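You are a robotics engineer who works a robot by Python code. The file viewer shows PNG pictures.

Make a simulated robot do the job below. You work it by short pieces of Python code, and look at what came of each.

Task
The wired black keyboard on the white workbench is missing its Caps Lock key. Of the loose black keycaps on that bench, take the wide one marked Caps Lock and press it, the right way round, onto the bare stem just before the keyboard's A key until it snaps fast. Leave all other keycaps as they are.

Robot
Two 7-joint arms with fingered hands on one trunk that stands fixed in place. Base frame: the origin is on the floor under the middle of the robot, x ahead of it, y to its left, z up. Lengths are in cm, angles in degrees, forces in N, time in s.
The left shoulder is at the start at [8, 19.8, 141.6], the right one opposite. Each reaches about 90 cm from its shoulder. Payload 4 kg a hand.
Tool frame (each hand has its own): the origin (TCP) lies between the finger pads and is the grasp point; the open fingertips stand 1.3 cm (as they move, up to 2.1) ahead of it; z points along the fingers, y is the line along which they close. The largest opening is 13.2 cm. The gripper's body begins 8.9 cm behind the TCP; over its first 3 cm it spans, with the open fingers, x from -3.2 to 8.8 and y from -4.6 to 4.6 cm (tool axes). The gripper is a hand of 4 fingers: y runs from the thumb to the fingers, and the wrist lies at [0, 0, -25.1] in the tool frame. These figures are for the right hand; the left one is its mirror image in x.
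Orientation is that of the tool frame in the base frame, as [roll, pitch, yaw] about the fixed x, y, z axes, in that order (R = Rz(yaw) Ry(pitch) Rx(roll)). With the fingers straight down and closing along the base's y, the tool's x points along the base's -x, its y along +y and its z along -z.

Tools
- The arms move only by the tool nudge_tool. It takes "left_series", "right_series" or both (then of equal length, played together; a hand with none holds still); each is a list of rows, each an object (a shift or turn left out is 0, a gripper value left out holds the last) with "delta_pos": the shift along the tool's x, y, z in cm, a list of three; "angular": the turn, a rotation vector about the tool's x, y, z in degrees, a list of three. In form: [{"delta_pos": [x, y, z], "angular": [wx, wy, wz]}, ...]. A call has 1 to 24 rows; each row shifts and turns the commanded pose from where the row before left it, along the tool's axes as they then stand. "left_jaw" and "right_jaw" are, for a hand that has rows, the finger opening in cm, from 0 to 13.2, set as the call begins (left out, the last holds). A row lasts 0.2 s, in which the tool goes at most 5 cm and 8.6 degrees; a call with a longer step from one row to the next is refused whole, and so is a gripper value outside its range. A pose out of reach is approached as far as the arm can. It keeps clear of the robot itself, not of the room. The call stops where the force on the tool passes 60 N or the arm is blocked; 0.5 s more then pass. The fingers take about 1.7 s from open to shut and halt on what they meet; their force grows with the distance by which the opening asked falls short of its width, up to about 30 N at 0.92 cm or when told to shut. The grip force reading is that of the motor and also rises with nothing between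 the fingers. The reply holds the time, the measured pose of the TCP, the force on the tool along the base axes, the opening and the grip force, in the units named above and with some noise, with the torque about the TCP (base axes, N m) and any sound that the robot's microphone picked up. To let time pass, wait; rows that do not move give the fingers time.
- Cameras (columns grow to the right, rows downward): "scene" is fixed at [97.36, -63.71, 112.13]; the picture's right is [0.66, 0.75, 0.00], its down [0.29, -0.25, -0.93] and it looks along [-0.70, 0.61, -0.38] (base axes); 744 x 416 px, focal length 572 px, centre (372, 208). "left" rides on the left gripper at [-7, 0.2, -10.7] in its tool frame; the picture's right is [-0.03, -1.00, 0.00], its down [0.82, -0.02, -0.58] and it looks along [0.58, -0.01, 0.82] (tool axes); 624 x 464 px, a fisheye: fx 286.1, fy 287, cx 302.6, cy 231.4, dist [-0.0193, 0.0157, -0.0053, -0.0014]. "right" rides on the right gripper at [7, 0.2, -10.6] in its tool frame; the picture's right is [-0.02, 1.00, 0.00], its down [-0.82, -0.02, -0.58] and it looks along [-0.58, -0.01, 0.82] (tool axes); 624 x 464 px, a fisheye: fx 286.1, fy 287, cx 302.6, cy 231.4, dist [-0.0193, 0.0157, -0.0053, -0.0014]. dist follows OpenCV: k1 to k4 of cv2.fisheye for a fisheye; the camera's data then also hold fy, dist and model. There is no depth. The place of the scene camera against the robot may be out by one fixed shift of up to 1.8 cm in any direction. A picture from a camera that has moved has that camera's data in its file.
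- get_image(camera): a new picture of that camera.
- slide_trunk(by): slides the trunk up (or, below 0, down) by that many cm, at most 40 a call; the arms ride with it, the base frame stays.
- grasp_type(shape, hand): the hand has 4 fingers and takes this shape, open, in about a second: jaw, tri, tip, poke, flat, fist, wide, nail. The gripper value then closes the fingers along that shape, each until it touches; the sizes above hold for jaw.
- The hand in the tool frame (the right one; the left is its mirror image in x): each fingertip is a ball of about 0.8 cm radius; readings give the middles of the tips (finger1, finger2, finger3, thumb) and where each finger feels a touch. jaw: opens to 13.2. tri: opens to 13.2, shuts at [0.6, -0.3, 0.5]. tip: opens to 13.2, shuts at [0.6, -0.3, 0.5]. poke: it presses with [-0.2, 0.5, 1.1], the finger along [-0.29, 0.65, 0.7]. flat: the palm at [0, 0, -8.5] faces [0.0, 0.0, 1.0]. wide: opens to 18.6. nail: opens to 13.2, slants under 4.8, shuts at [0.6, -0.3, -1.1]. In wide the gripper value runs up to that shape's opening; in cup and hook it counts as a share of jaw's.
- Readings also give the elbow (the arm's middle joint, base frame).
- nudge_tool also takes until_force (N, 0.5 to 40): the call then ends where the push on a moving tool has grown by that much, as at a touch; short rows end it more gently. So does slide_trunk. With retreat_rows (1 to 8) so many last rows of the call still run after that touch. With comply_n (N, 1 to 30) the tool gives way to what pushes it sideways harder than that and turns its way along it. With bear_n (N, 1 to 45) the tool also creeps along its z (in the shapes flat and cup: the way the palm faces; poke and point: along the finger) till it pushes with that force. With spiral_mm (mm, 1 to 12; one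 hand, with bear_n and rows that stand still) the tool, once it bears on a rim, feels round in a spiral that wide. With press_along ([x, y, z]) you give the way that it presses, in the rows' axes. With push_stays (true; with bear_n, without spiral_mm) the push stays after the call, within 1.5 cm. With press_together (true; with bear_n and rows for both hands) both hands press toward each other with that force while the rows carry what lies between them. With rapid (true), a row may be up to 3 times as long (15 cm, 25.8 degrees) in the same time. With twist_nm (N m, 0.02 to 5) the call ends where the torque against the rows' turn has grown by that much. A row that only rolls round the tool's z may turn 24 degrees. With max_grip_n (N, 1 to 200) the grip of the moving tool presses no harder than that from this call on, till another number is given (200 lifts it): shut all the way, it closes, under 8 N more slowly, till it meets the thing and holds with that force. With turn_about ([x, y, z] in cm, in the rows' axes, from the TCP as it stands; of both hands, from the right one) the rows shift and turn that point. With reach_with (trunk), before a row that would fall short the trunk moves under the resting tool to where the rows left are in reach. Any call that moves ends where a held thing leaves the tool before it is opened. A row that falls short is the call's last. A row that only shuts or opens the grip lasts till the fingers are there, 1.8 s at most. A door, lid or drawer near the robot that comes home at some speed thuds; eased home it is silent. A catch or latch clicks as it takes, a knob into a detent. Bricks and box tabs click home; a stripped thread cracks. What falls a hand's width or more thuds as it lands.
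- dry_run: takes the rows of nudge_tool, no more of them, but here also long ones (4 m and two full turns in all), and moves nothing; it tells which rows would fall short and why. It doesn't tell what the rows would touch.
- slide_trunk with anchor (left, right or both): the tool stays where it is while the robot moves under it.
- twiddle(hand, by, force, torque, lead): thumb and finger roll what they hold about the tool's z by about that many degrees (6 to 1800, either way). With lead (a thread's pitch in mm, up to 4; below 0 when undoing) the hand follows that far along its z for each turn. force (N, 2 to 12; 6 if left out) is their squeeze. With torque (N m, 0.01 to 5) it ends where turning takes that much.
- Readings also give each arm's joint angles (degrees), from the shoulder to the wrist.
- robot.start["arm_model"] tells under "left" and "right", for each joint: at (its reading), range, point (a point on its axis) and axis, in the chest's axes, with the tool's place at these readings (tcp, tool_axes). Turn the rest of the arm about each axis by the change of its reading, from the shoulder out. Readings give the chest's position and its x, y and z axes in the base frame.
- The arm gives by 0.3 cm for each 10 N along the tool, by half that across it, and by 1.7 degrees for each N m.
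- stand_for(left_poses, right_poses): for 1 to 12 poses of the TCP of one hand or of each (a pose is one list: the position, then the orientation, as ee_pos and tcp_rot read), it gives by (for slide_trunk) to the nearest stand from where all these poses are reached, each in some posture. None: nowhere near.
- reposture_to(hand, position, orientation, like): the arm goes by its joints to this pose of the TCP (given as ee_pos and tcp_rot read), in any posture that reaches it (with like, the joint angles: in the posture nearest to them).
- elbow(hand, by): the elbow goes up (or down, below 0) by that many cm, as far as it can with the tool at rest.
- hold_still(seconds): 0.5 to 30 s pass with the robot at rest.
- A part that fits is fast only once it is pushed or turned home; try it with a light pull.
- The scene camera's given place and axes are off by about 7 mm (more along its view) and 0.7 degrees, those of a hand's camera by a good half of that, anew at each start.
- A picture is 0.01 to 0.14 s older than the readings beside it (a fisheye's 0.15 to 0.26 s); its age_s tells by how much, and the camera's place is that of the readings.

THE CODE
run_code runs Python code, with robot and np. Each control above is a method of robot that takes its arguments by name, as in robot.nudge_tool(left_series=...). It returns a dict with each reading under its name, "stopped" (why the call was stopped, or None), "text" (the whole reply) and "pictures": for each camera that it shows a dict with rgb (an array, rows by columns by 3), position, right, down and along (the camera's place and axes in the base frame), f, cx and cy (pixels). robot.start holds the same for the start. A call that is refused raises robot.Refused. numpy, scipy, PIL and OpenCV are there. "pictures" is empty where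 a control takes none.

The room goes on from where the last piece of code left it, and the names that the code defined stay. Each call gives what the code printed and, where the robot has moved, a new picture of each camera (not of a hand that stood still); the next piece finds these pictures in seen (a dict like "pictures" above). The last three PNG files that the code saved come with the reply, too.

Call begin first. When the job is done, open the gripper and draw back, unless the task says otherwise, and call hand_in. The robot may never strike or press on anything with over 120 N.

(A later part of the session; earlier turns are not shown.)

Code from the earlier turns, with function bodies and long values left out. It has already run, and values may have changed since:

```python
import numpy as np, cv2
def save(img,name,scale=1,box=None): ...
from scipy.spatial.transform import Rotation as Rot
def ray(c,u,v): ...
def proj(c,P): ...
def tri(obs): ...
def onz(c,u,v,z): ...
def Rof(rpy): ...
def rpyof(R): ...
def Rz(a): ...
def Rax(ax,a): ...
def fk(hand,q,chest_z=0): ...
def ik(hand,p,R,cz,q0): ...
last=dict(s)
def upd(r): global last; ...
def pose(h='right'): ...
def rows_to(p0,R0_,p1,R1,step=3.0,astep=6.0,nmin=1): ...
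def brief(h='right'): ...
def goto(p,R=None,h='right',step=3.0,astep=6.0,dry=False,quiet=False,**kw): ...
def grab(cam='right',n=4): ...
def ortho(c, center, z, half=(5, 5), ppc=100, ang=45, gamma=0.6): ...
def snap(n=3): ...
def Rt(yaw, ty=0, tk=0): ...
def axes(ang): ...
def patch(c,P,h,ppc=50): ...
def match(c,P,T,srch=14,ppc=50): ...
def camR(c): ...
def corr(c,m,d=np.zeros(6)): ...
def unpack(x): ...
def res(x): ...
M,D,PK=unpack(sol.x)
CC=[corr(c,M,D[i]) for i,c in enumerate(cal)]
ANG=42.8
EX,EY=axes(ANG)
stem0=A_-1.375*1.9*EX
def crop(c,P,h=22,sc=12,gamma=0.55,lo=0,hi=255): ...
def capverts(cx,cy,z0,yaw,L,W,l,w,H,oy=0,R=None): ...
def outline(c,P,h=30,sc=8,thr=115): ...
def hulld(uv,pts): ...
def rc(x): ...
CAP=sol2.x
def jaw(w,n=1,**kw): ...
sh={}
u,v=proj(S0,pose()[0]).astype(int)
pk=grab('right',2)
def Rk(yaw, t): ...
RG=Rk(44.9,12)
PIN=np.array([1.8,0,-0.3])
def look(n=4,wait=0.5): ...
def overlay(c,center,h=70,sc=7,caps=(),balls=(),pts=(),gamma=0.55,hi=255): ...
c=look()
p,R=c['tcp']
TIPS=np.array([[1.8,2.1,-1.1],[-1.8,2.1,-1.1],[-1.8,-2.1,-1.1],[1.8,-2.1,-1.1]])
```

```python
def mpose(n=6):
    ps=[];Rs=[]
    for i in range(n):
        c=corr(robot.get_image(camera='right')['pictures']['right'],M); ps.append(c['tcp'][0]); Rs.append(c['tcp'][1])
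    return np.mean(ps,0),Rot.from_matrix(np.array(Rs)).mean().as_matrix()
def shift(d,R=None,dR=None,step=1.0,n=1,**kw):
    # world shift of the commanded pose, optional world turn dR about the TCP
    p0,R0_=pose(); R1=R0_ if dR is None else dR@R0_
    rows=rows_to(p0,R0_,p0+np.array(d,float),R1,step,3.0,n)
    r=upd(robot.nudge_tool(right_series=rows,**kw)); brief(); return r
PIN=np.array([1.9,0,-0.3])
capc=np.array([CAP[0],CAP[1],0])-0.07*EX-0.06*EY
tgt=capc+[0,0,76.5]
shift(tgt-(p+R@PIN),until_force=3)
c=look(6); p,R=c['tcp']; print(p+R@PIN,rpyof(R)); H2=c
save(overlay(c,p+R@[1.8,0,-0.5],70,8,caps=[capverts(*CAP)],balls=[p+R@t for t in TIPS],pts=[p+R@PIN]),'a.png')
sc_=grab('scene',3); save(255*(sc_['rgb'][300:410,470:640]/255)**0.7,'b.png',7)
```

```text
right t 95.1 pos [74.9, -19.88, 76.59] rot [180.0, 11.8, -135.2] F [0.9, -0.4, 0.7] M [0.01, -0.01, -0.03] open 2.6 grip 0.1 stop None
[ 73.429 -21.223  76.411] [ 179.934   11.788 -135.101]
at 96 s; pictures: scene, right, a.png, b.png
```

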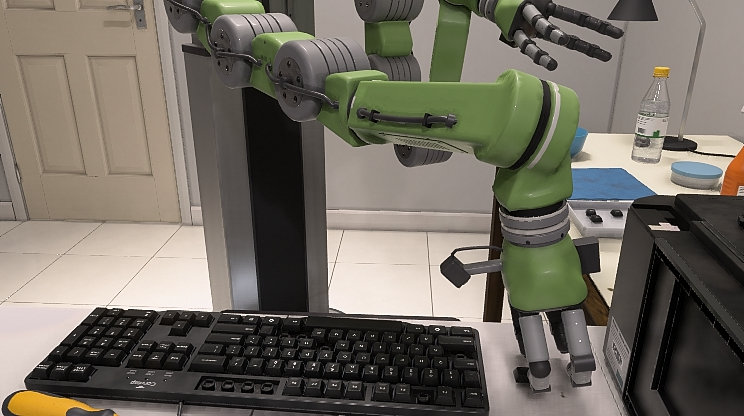

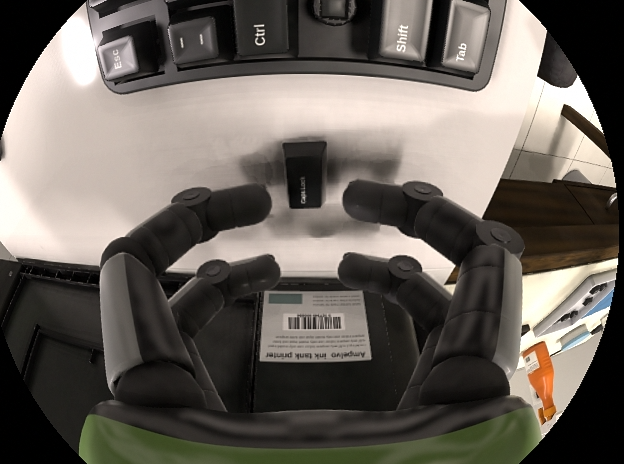

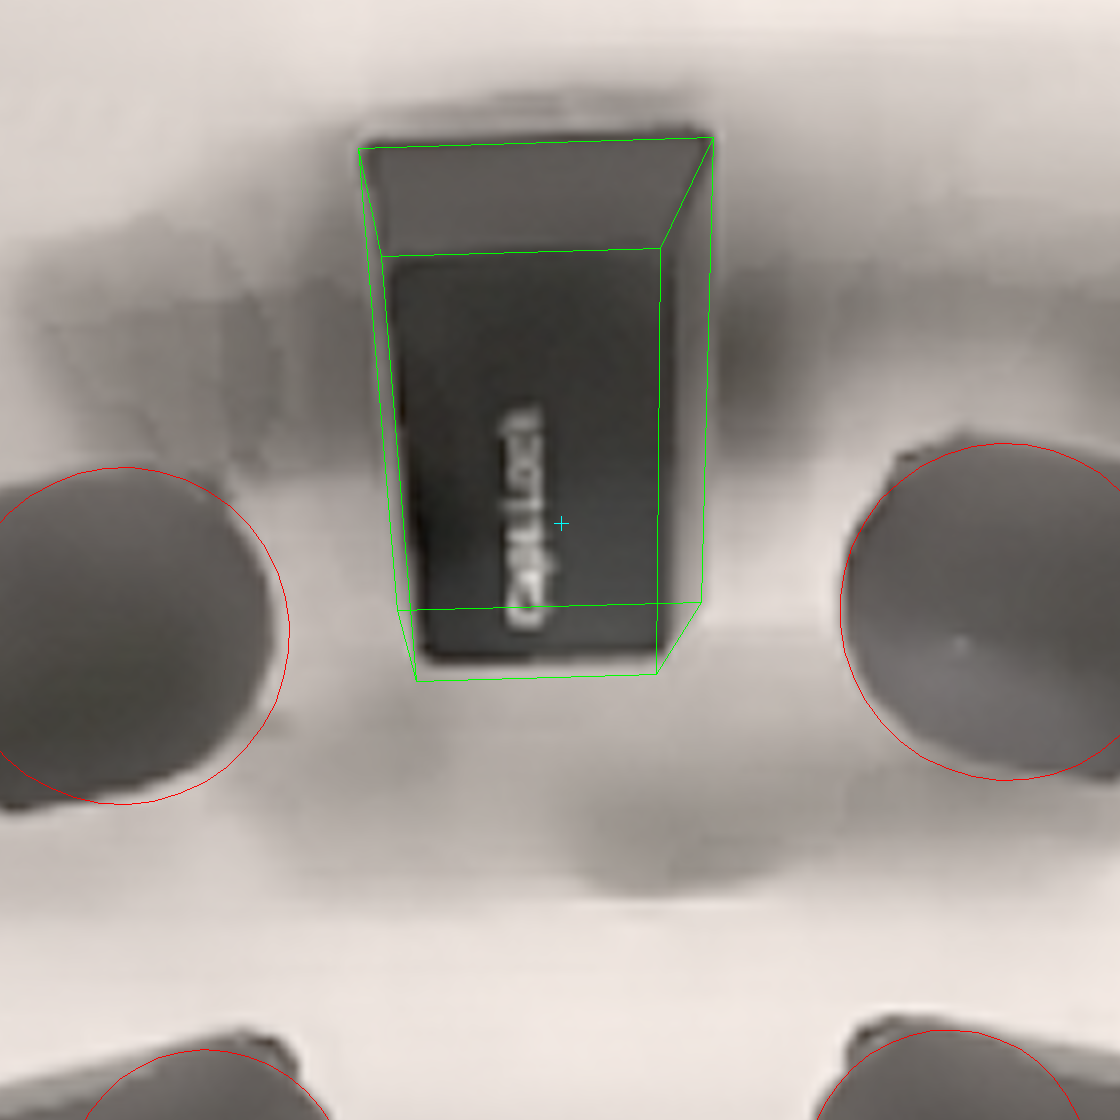

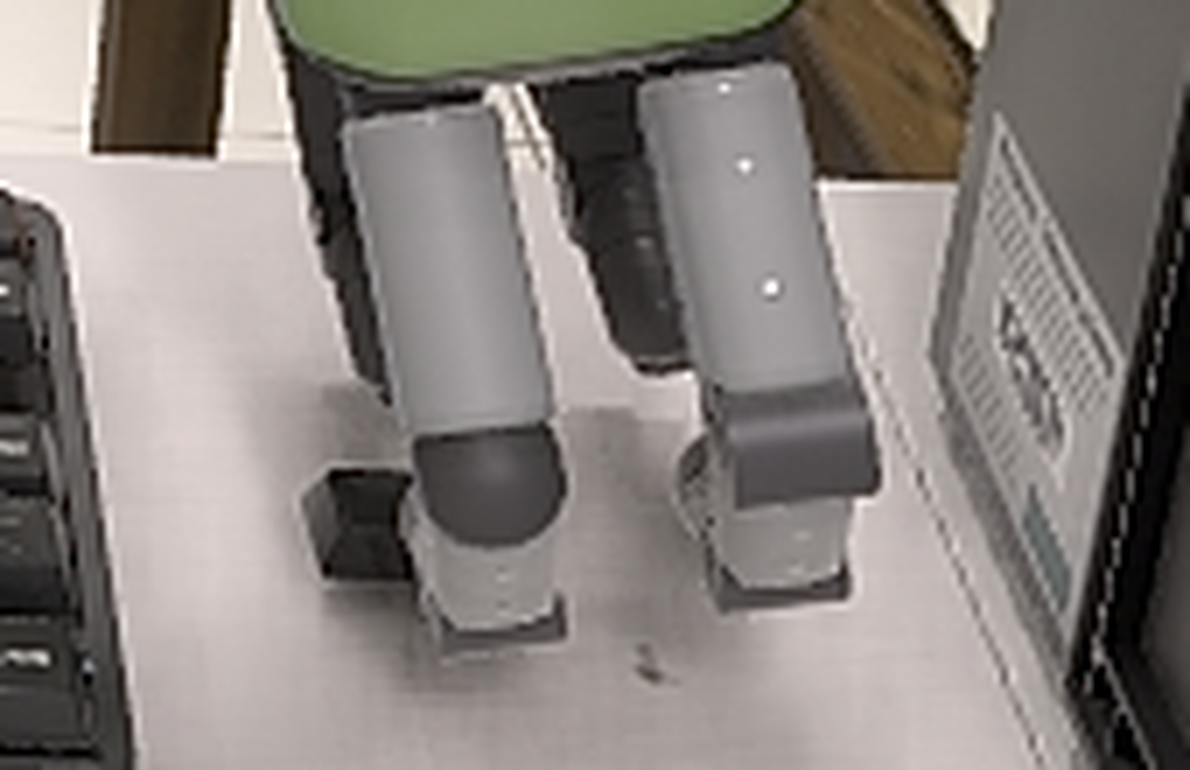

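```python
shift(0.08*EY+[0,0,-0.8],until_force=2)
c=look(6); H3=c; p,R=c['tcp']; print(p+R@PIN)
r=shift([0,0,-1.0],step=0.05,until_force=1.5)
print(r['text'])
c=look(6,1.0); H4=c; p,R=c['tcp']; print(p+R@PIN,rpyof(R)); brief()
save(overlay(c,p+R@[1.8,0,-0.5],70,8,caps=[capverts(*CAP)],balls=[p+R@t for t in TIPS],pts=[p+R@PIN]),'a.png')
```

```text
right t 96.4 pos [74.82, -19.85, 75.93] rot [179.9, 11.8, -135.1] F [0.3, 0.0, -0.8] M [0.02, -0.01, -0.04] open 2.6 grip 0.1 stop None
[ 73.614 -21.238  75.826]
right t 100.6 pos [75.0, -19.91, 75.18] rot [-179.9, 11.8, -135.2] F [-0.8, 0.3, 2.1] M [-0.07, 0.07, 0.02] open 2.61 grip 0.0 stop stopped in row 16 (right hand): the force on the tool changed by as much as was asked; the commanded pose now lies on the row's line, as far along as the tool got
t: 100.6
left_ee_pos: [55.07, 14.08, 103.8]
left_tcp_rot: [-179.5, 70.0, -179.8]
left_contact_force: [0.1, 0.2, -0.1]
left_moment: [0.05, 0.01, 0.0]
left_opening: 13.19
left_grip_force: 0.1
left_shape: jaw
left_fingertips: [[-1.77, 7.46, 0.53], [1.79, 7.39, 0.45], [1.82, -7.42, 0.5], [-1.76, -7.33, 0.46]]
left_joint angles: [-13.6, 3.8, 36.9, 129.0, 124.0, 124.0, -130.7]
left_elbow: [22.52, 16.49, 82.91]
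right_ee_pos: [75.0, -19.91, 75.18]
right_tcp_rot: [-179.9, 11.8, -135.2]
right_contact_force: [-0.8, 0.3, 2.1]
right_moment: [-0.07, 0.07, 0.02]
right_opening: 2.61
right_grip_force: 0.0
right_shape: nail
right_fingertips: [[1.82, 2.09, -1.17], [-1.76, 2.14, -1.06], [-1.83, -2.15, -1.07], [1.71, -2.12, -1.05]]
right_touch: [[2.28, 1.52, -0.26], -, -, [2.28, -1.64, -0.3]]
right_joint angles: [3.4, 67.3, 2.7, 23.9, 156.2, 103.9, 9.2]
right_elbow: [40.66, -21.63, 101.62]
right joints allow a turn about the tool's z of: [160.0, -180.0]
trunk travel left (down, up): [-51.2, 32.8]
chest position: [0.29, -0.01, 110.32]
chest axes: [[1.0, 0.0, -0.0028], [0.0, 1.0, 0.0002], [0.0028, -0.0002, 1.0]]
stopped in row 16 (right hand): the force on the tool changed by as much as was asked; the commanded pose now lies on the row's line, as far along as the tool got
[ 73.529 -21.284  75.105] [ 179.907   11.74  -135.198]
right t 101.6 pos [75.02, -19.94, 75.22] rot [179.8, 11.6, -135.2] F [0.1, 0.6, 1.2] M [0.02, 0.04, -0.02] open 2.56 grip 0.1 stop None
at 102 s; pictures: scene, right, a.png
```

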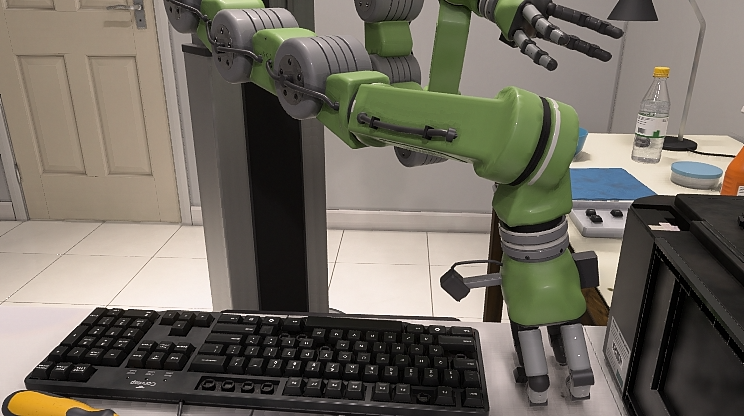

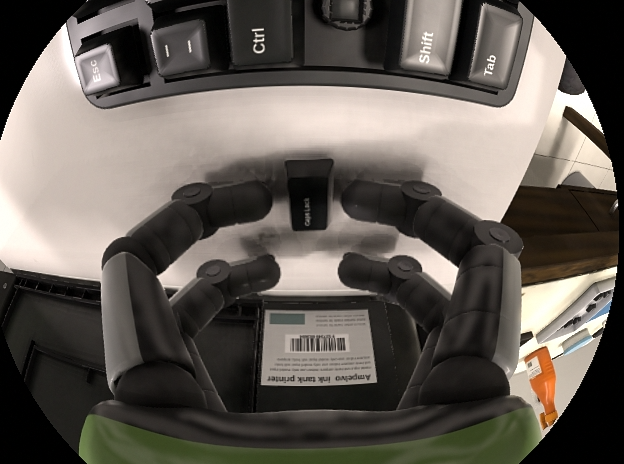

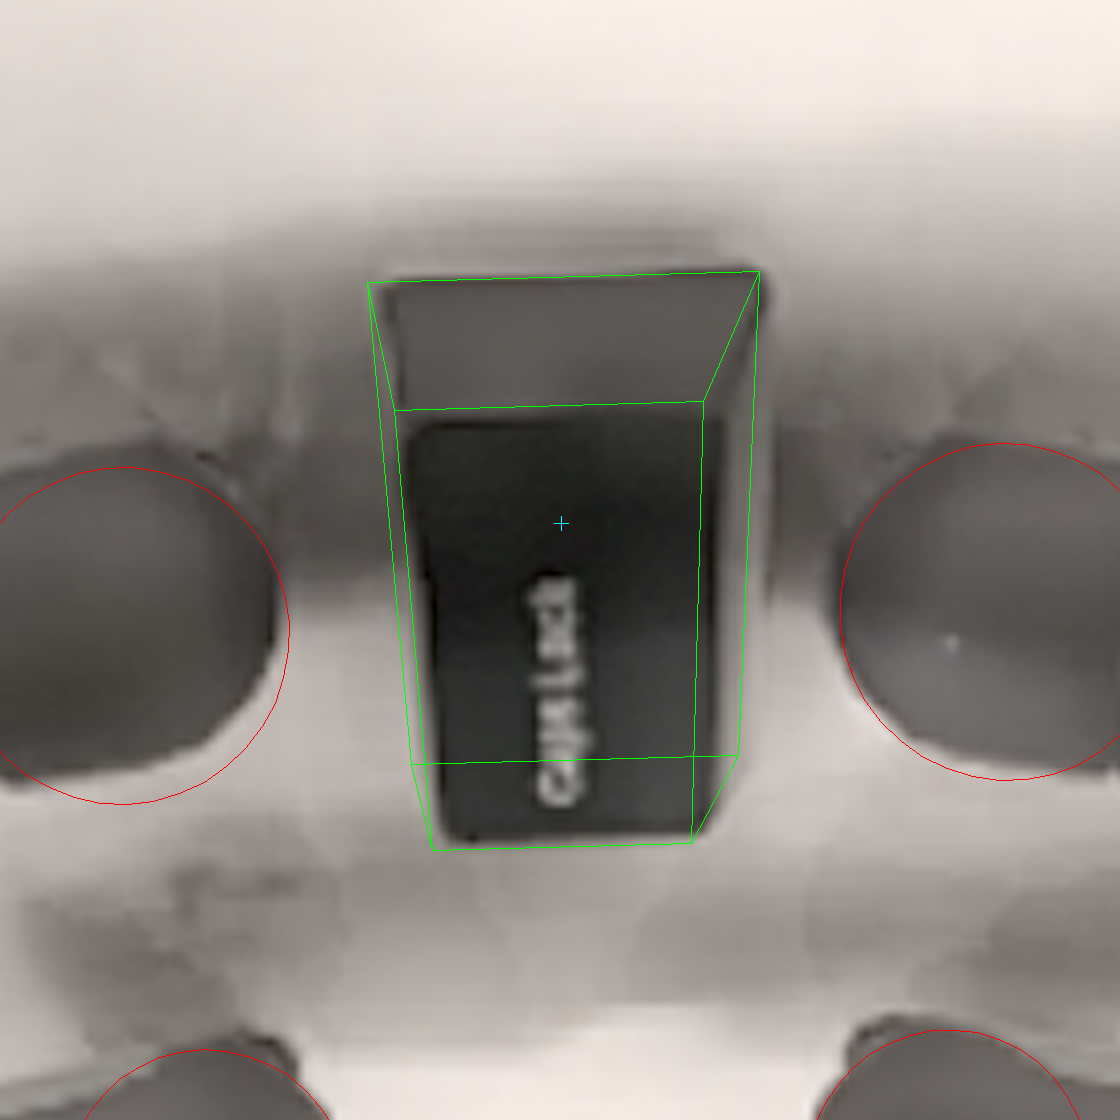

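```python
NC=np.array([2.28,0,-0.28])
shift(np.array([0,0,0.66])-0.15*EX-0.03*EY,step=0.3)
jaw(1.6,4,max_grip_n=3)
c=look(10,0.6); H5=c; p,R=c['tcp']; print(p+R@NC,rpyof(R)); brief(); print(last['right_fingertips'])
save(overlay(c,p+R@[1.8,0,-0.5],70,8,caps=[capverts(*CAP)],balls=[p+R@t for t in c['tips']],pts=[p+R@NC]),'a.png')
```

```text
right t 102.7 pos [75.11, -19.91, 75.87] rot [-179.9, 11.8, -135.1] F [0.9, -0.2, 0.4] M [0.02, -0.04, 0.03] open 2.61 grip 0.1 stop None
[ 73.387 -21.465  75.622] [-179.961   11.771 -135.185]
right t 104.9 pos [75.11, -19.9, 75.87] rot [-179.9, 11.8, -135.1] F [1.0, 0.1, 0.2] M [0.01, -0.01, 0.03] open 1.6 grip 0.0 stop None
[[1.9, 1.53, -1.05], [-1.83, 1.56, -1.08], [-1.8, -1.67, -1.08], [1.82, -1.59, -1.06]]
at 105 s; pictures: scene, right, a.png
```

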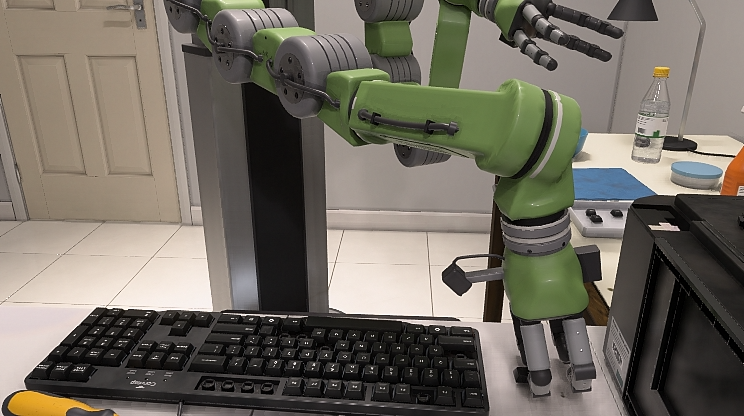

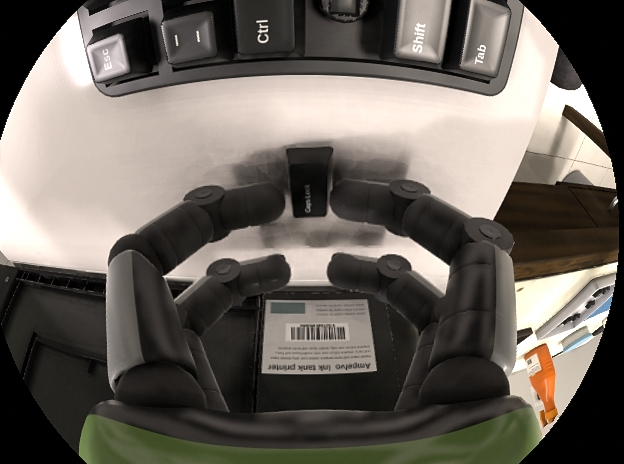

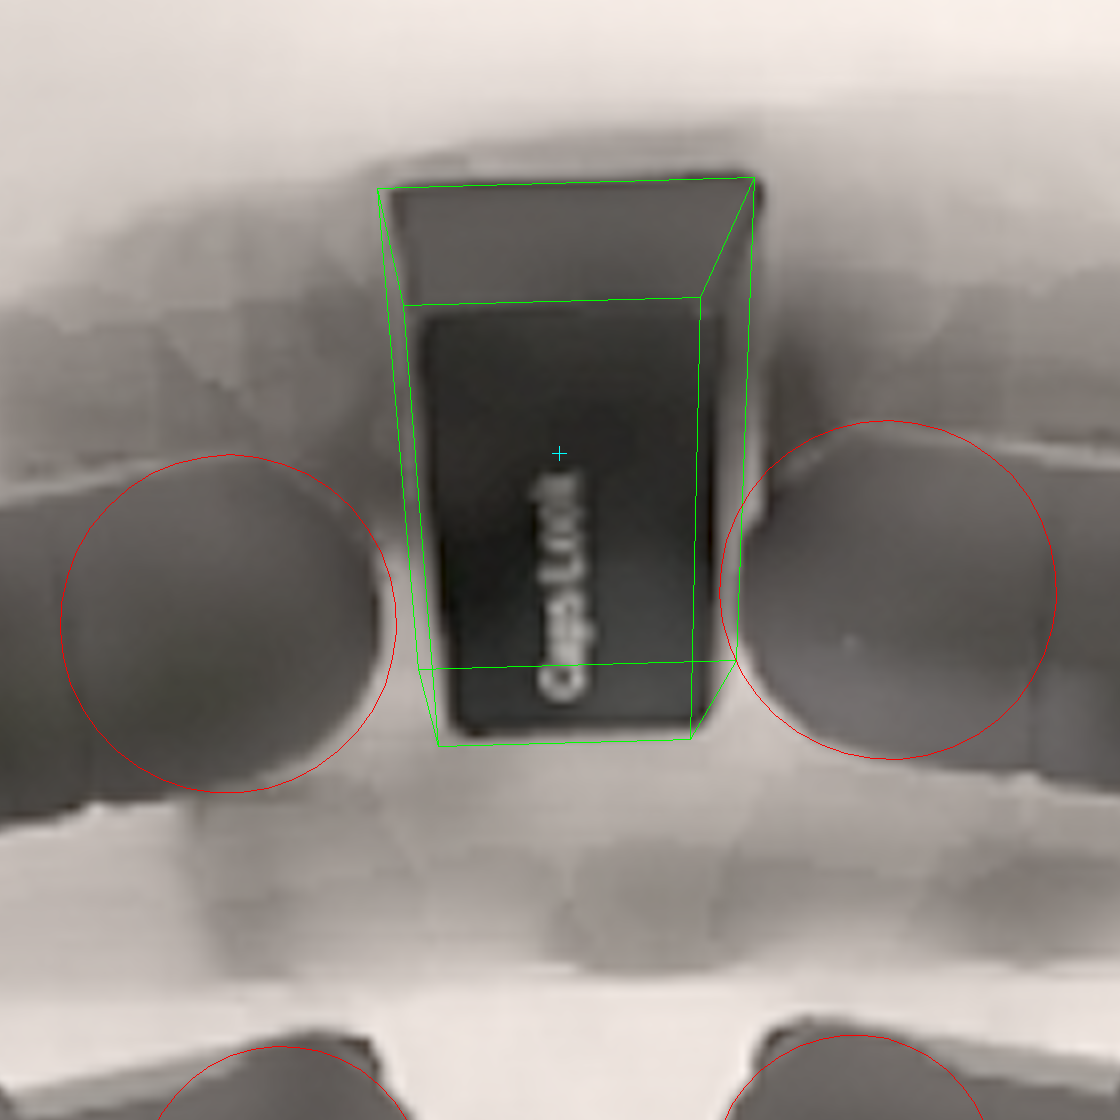

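```python
shift(-0.08*EY,step=0.3)
c=look(6,0.6); H6=c
r=jaw(0.0,6,max_grip_n=3); print(r['text'])
c=look(6,0.6); H7=c; p,R=c['tcp']; print(p+R@NC,rpyof(R)); brief(); print(last['right_fingertips'])
save(np.hstack([crop(k,k['tcp'][0]+k['tcp'][1]@[1.8,0,-0.5],55,8,0.55)[0] for k in (H6,H7)]),'a.png')
```

```text
right t 105.4 pos [75.07, -19.81, 75.91] rot [-180.0, 11.8, -135.1] F [0.8, -0.2, 0.0] M [0.0, 0.02, 0.02] open 1.6 grip 0.1 stop None
t: 107.6
left_ee_pos: [55.07, 14.08, 103.79]
left_tcp_rot: [-179.5, 70.0, -179.8]
left_contact_force: [-0.3, 0.0, -0.5]
left_mean force: [0.1, -0.06, 0.04]
left_moment: [0.02, -0.01, 0.01]
left_opening: 13.19
left_grip_force: 0.0
left_shape: jaw
left_fingertips: [[-1.77, 7.46, 0.53], [1.79, 7.39, 0.45], [1.82, -7.42, 0.5], [-1.76, -7.33, 0.46]]
left_joint angles: [-13.6, 3.8, 36.9, 129.0, 124.0, 124.0, -130.7]
left_elbow: [22.52, 16.49, 82.91]
right_ee_pos: [75.05, -19.79, 75.96]
right_tcp_rot: [-180.0, 11.8, -135.1]
right_contact_force: [-0.3, 0.1, 1.6]
right_mean force: [-0.22, 0.06, 0.47]
right_moment: [-0.02, 0.02, -0.04]
right_opening: 0.55
right_grip_force: 3.3
right_shape: nail
right_fingertips: [[1.84, 1.24, -0.98], [-1.83, 0.64, -1.21], [-1.77, -0.69, -1.13], [1.77, -1.31, -1.16]]
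right_touch: [[2.2, 0.84, -0.33], -, -, [2.05, -0.85, -0.39]]
right_joint angles: [3.3, 66.4, 4.4, 24.6, 155.4, 105.7, 8.6]
right_elbow: [40.58, -21.41, 101.45]
right joints allow a turn about the tool's z of: [160.0, -180.0]
trunk travel left (down, up): [-51.2, 32.8]
chest position: [0.3, -0.01, 110.32]
chest axes: [[1.0, 0.0, -0.0029], [0.0, 1.0, 0.0002], [0.0029, -0.0002, 1.0]]
[ 73.314 -21.445  75.675] [-179.952   11.715 -135.211]
right t 108.2 pos [75.05, -19.79, 75.96] rot [-180.0, 11.8, -135.1] F [0.1, 0.6, 1.2] M [-0.03, 0.01, -0.01] open 0.55 grip 2.8 stop None
[[1.84, 1.24, -0.98], [-1.83, 0.64, -1.21], [-1.77, -0.69, -1.13], [1.77, -1.31, -1.16]]
at 108 s; pictures: scene, right, a.png
```

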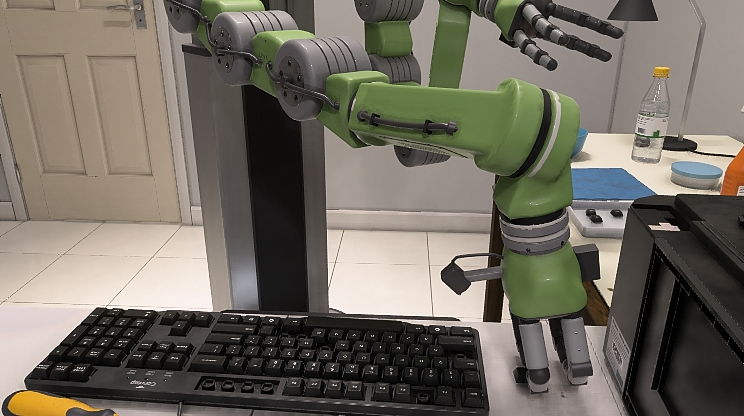

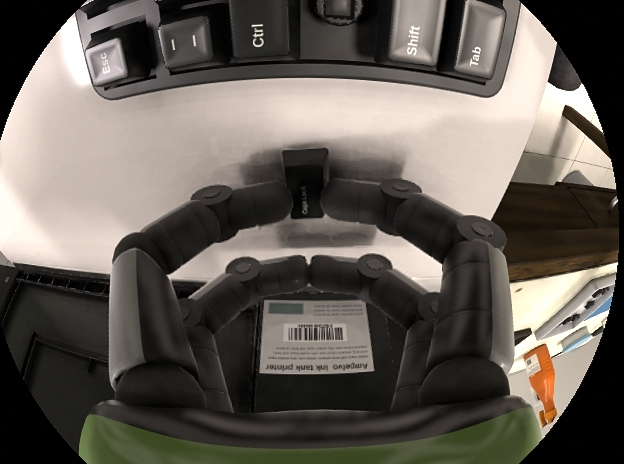

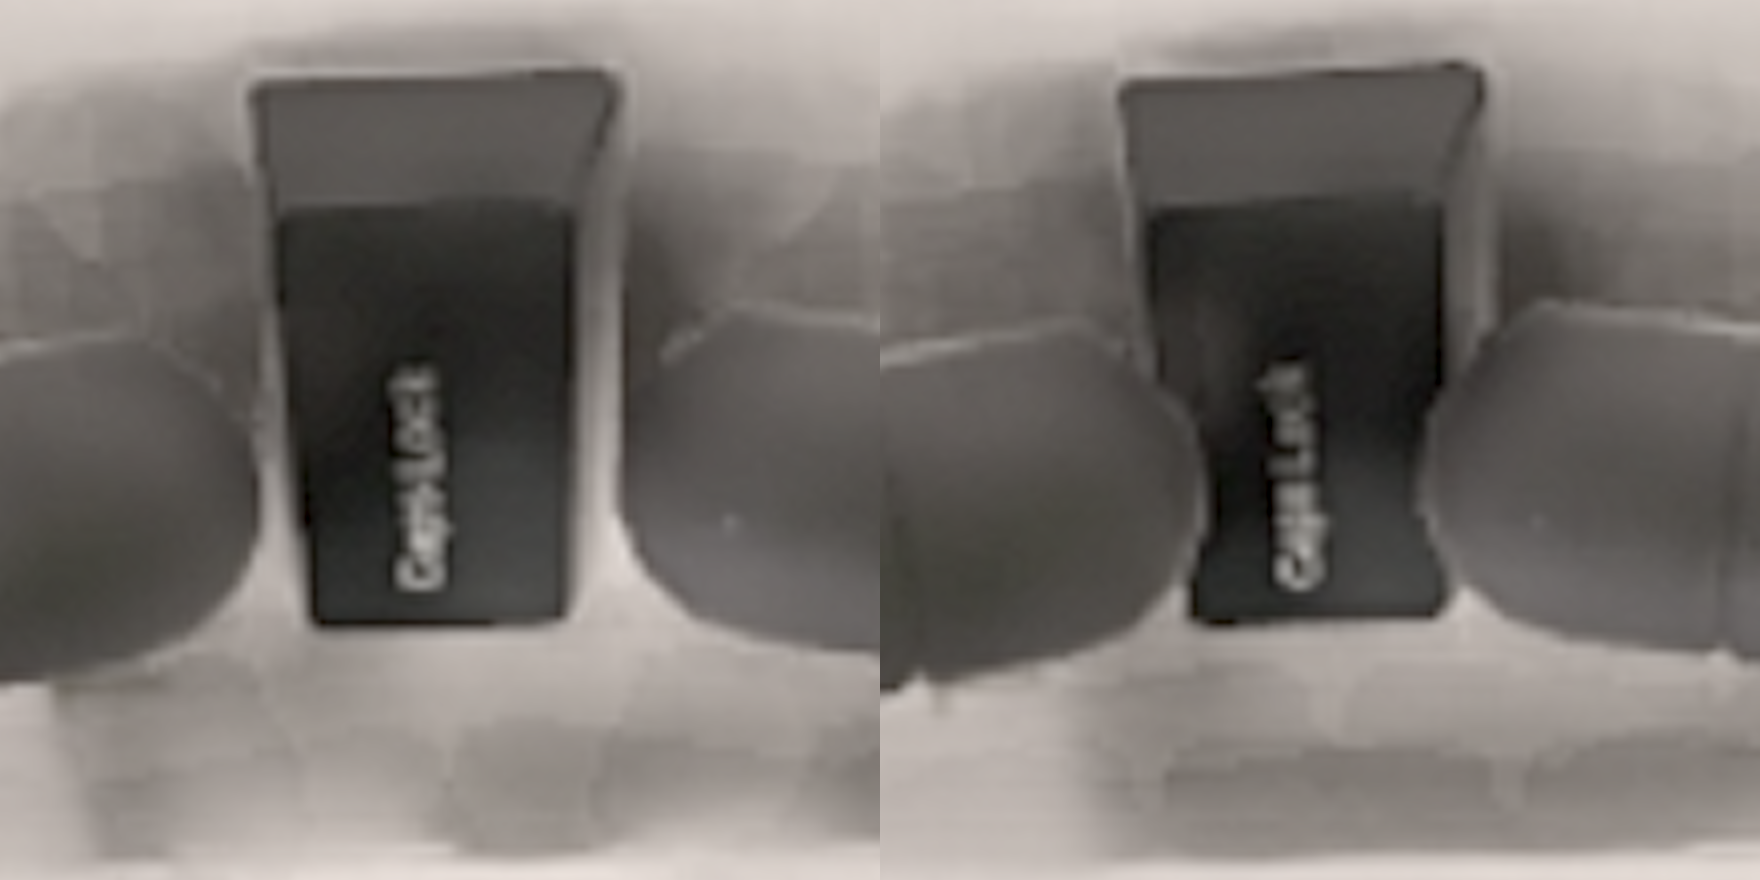

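```python
r=shift([0,0,1.0],step=0.2)
c=look(6,1.0); H8=c; p,R=c['tcp']; print(p+R@NC,rpyof(R)); brief(); print(last['right_fingertips'],last.get('right_touch'))
save(np.hstack([crop(k,k['tcp'][0]+k['tcp'][1]@[1.8,0,-0.5],55,8,0.55)[0] for k in (H7,H8)]),'a.png')
sc_=grab('scene',3); save(255*(sc_['rgb'][300:410,470:640]/255)**0.7,'b.png',7)
```

```text
right t 109.5 pos [75.06, -19.89, 76.85] rot [-180.0, 11.8, -135.1] F [0.6, -0.3, -0.1] M [0.02, -0.01, 0.01] open 0.51 grip 2.9 stop None
[ 73.406 -21.561  76.778] [ 179.995   11.83  -135.162]
right t 110.5 pos [75.04, -19.86, 76.82] rot [-180.0, 11.8, -135.1] F [0.0, 0.5, 0.4] M [0.02, 0.0, 0.01] open 0.51 grip 3.3 stop None
[[1.84, 1.24, -0.98], [-1.83, 0.64, -1.21], [-1.77, -0.69, -1.13], [1.77, -1.31, -1.16]] [[2.14, 0.82, -0.3], None, None, [2.1, -0.83, -0.49]]
at 111 s; pictures: scene, right, a.png, b.png
```

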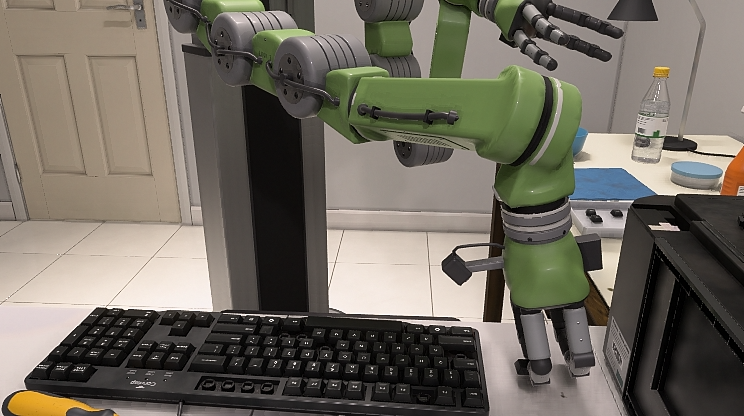

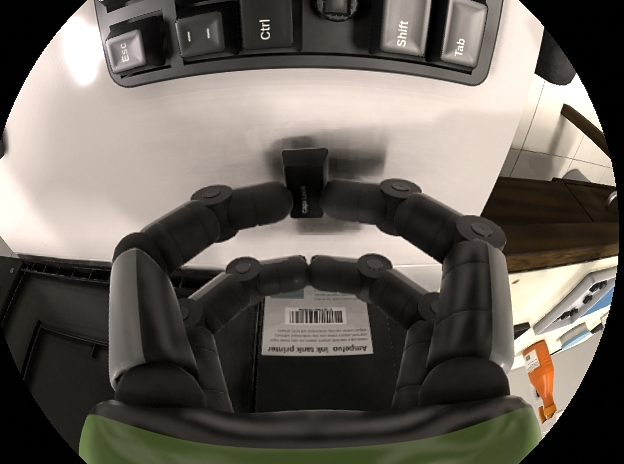

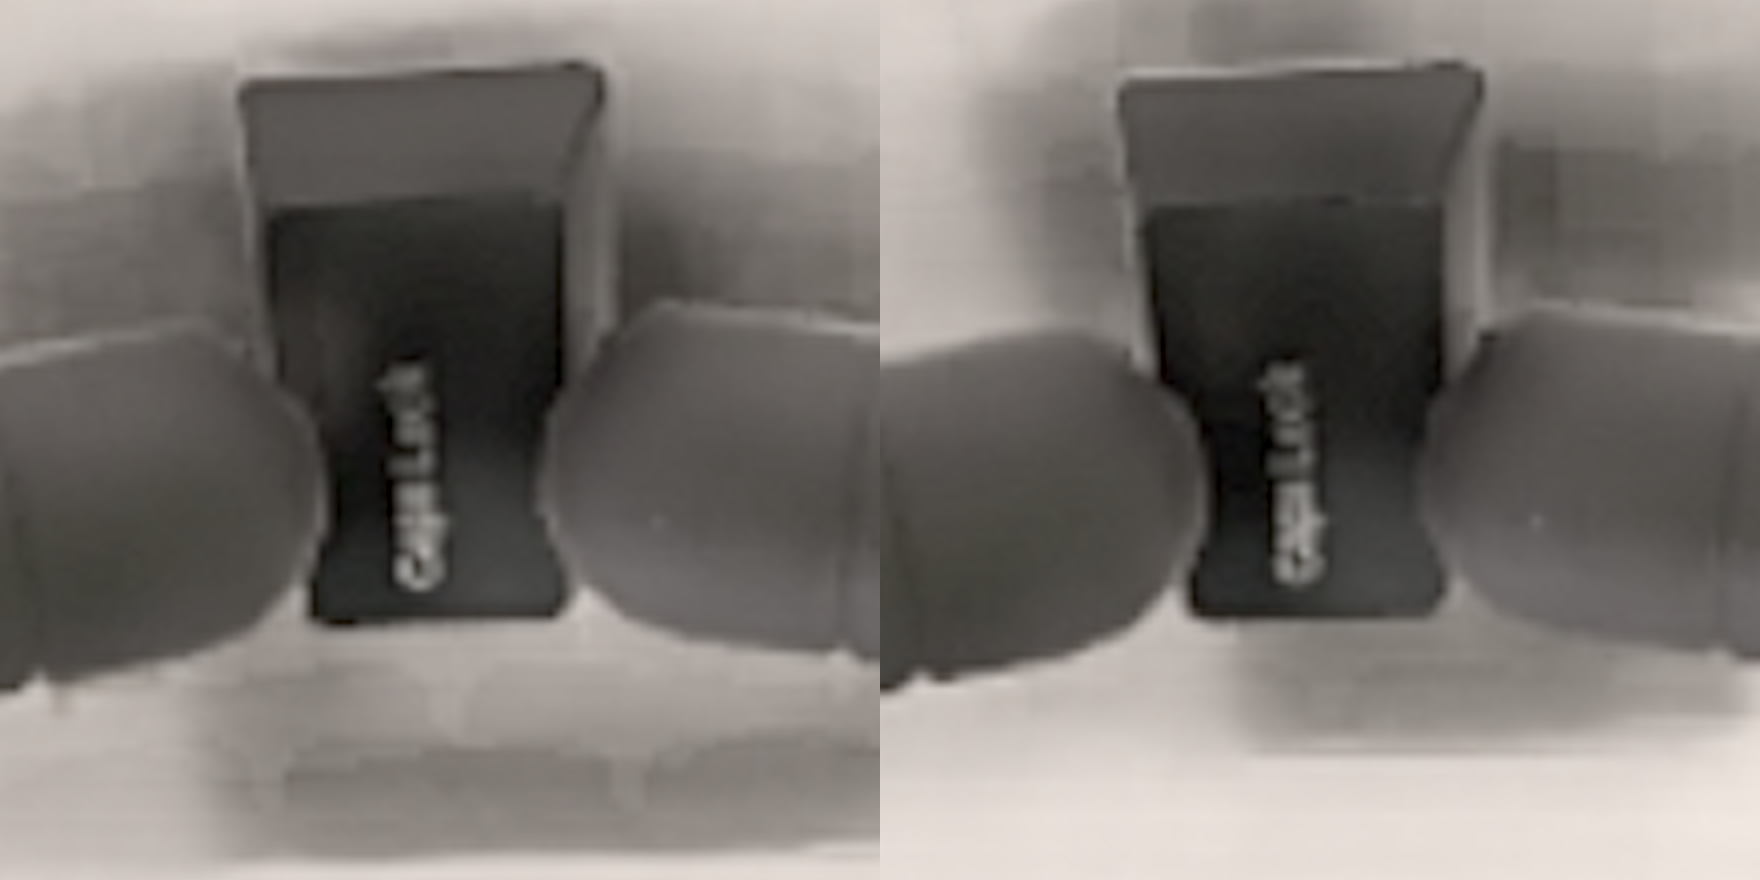

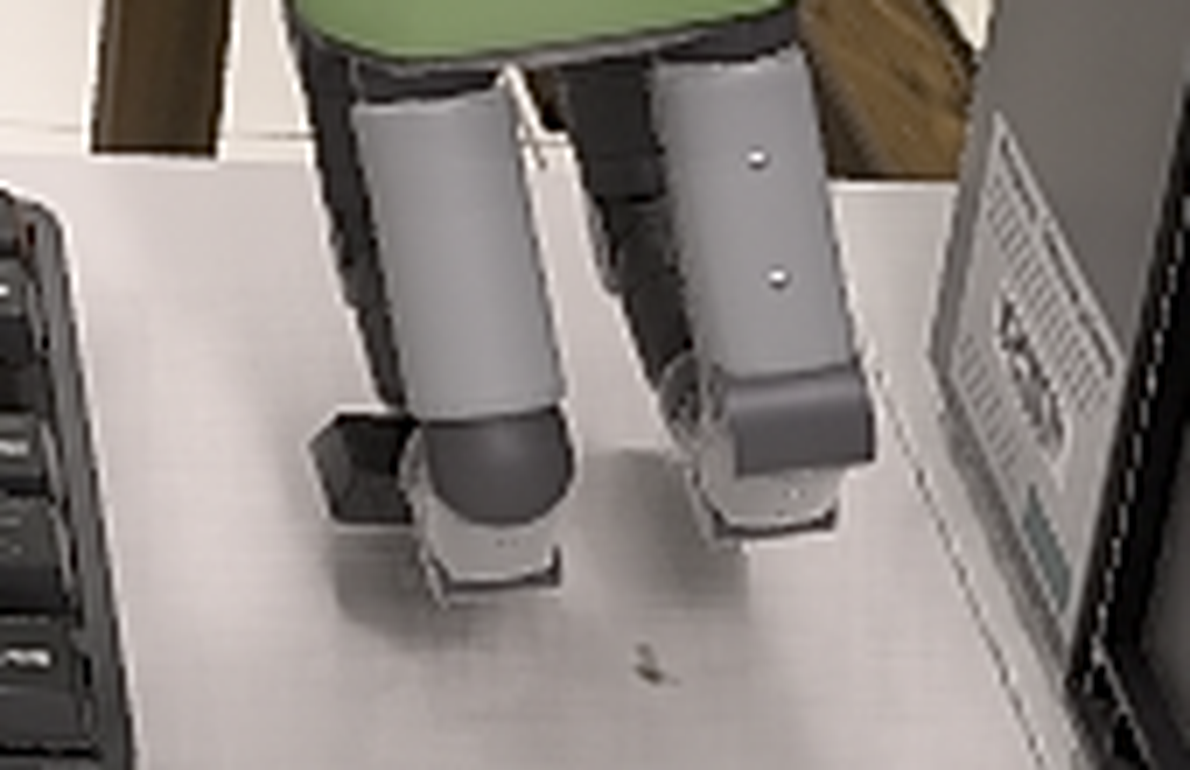

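```python
r=shift([0,0,2.6],step=0.5)
ST=stem0-0.03*EX-0.15*EY; ST[2]=76.6
ppc=150
m=np.mean([ortho(c,ST[:2],77.41,(5,3.4),ppc,ang=ANG,gamma=1).astype(float) for c in CC],0)
im=(255*np.clip(m/110,0,1)).astype(np.uint8)
for i in range(-5,6):
    cv2.line(im,(750+i*150,0),(750+i*150,12),(255,255,0),1)
cv2.line(im,(750,0),(750,1020),(255,0,0),1); cv2.line(im,(0,510),(1500,510),(255,0,0),1)
save(im,'a.png')
m=np.mean([ortho(c,ST[:2],76.6,(1.2,1.2),400,ang=ANG,gamma=1).astype(float) for c in CC],0)
im=(255*np.clip((m-10)/70,0,1)).astype(np.uint8); cv2.circle(im,(480,480),240,(255,0,0),1); cv2.rectangle(im,(480-156,480-156),(480+156,480+156),(0,255,0),1)
save(im,'b.png'); print(ST)
```

```text
right t 112.2 pos [75.01, -19.79, 79.39] rot [-180.0, 11.8, -135.1] F [-0.2, 0.4, -0.5] M [-0.02, 0.04, -0.01] open 0.51 grip 2.6 stop None
[ 67.938 -25.389  76.6  ]
at 112 s; pictures: scene, right, a.png, b.png
```

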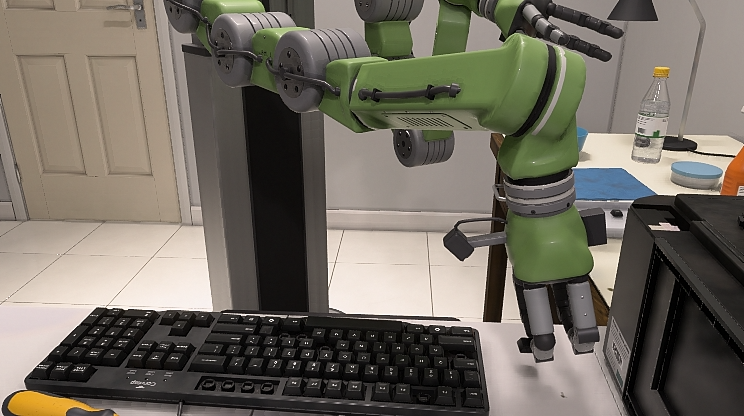

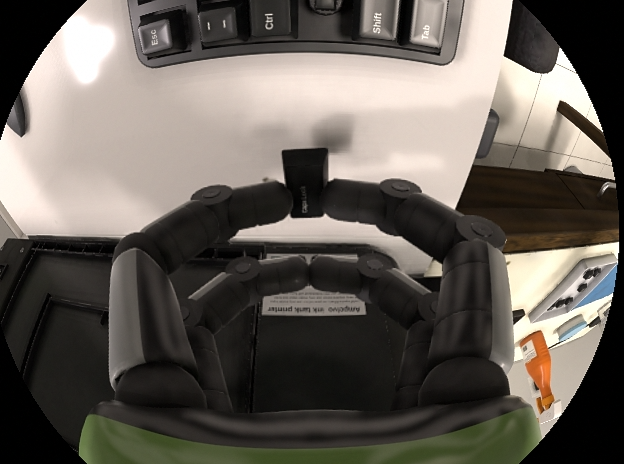

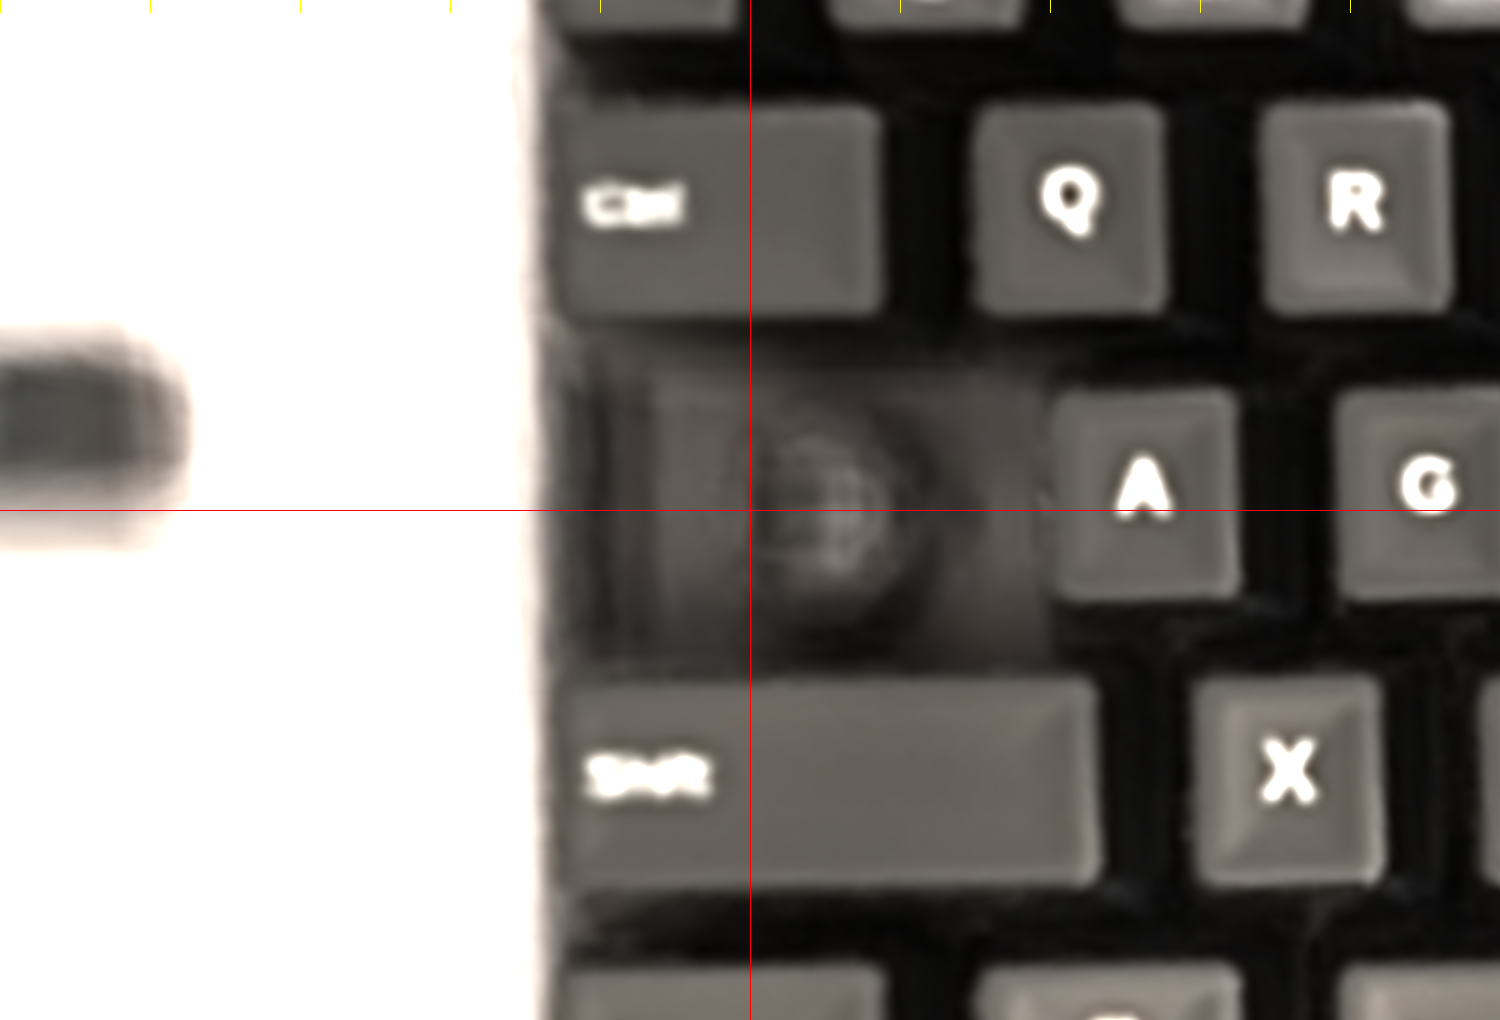

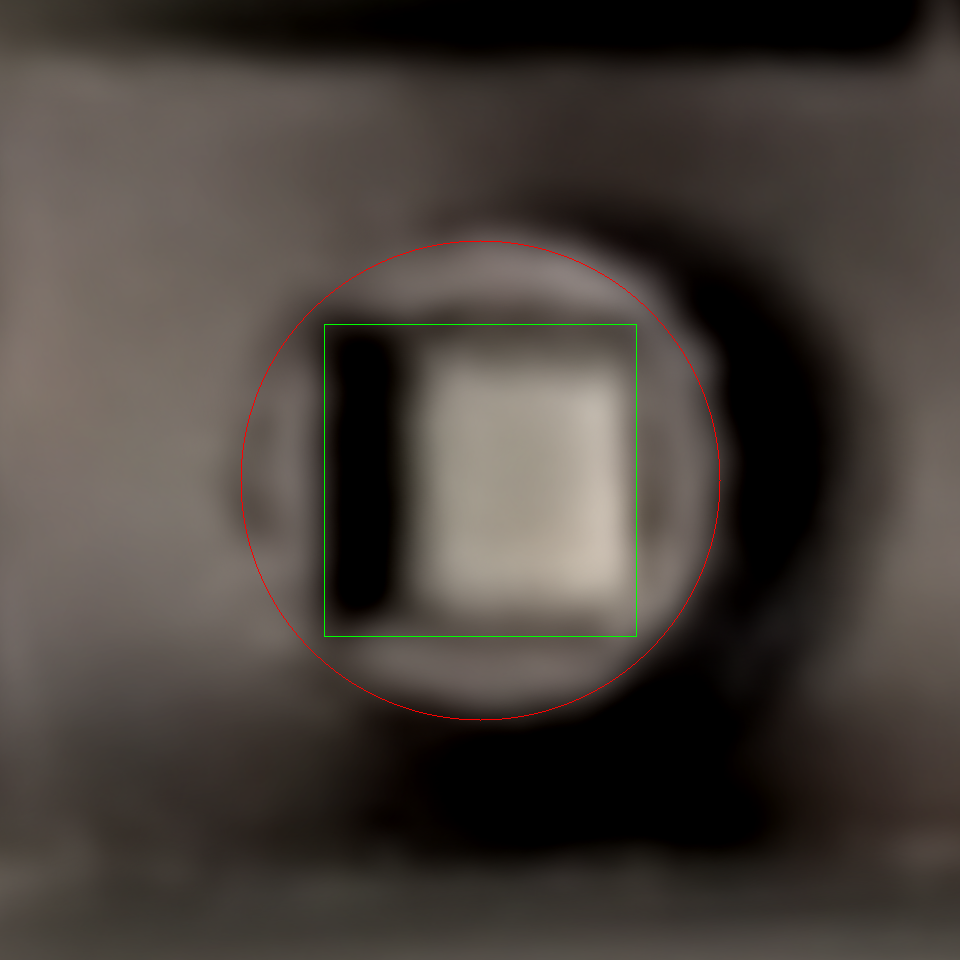

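```python
ST=ST+0.015*EX+0.015*EY
c=look(6,0.5); H9=c
def ascam(c,ref):
    o=dict(ref); o['rgb']=c['rgb']; return o
# reference camera: pose at the moment of the grasp
G=H7; pG,RGr=G['tcp']
print(pG,(pG+RGr@NC))
def panel(c,z,cen,ang=44.9,hi=150,half=(2.1,1.3),ppc=200):
    im=ortho(c,cen,z,half,ppc,ang=ang,gamma=1).astype(float); im=(255*np.clip(im/hi,0,1)**0.6).astype(np.uint8)
    h,w=im.shape[:2]; cv2.line(im,(w//2,0),(w//2,h),(255,0,0),1); cv2.line(im,(0,h//2),(w,h//2),(255,0,0),1)
    return im
def rect(im,l,w,oy=0,ppc=200,col=(0,255,0)):
    h,W=im.shape[:2]; cv2.rectangle(im,(int(W/2-l/2*ppc),int(h/2-(w/2+oy)*ppc)),(int(W/2+l/2*ppc),int(h/2+(w/2-oy)*ppc)),col,1); return im
cen=CAP[:2]
rows=[]
for k in (H6,G,ascam(H9,G)):
    rows.append(np.hstack([rect(panel(k,75.97,cen),2.66,1.41,0.09),rect(panel(k,75.17,cen),3.22,1.8)]))
save(np.vstack(rows),'a.png')
```

```text
[ 74.939 -19.832  75.864] [ 73.314 -21.445  75.675]
at 113 s; pictures: scene, a.png
```

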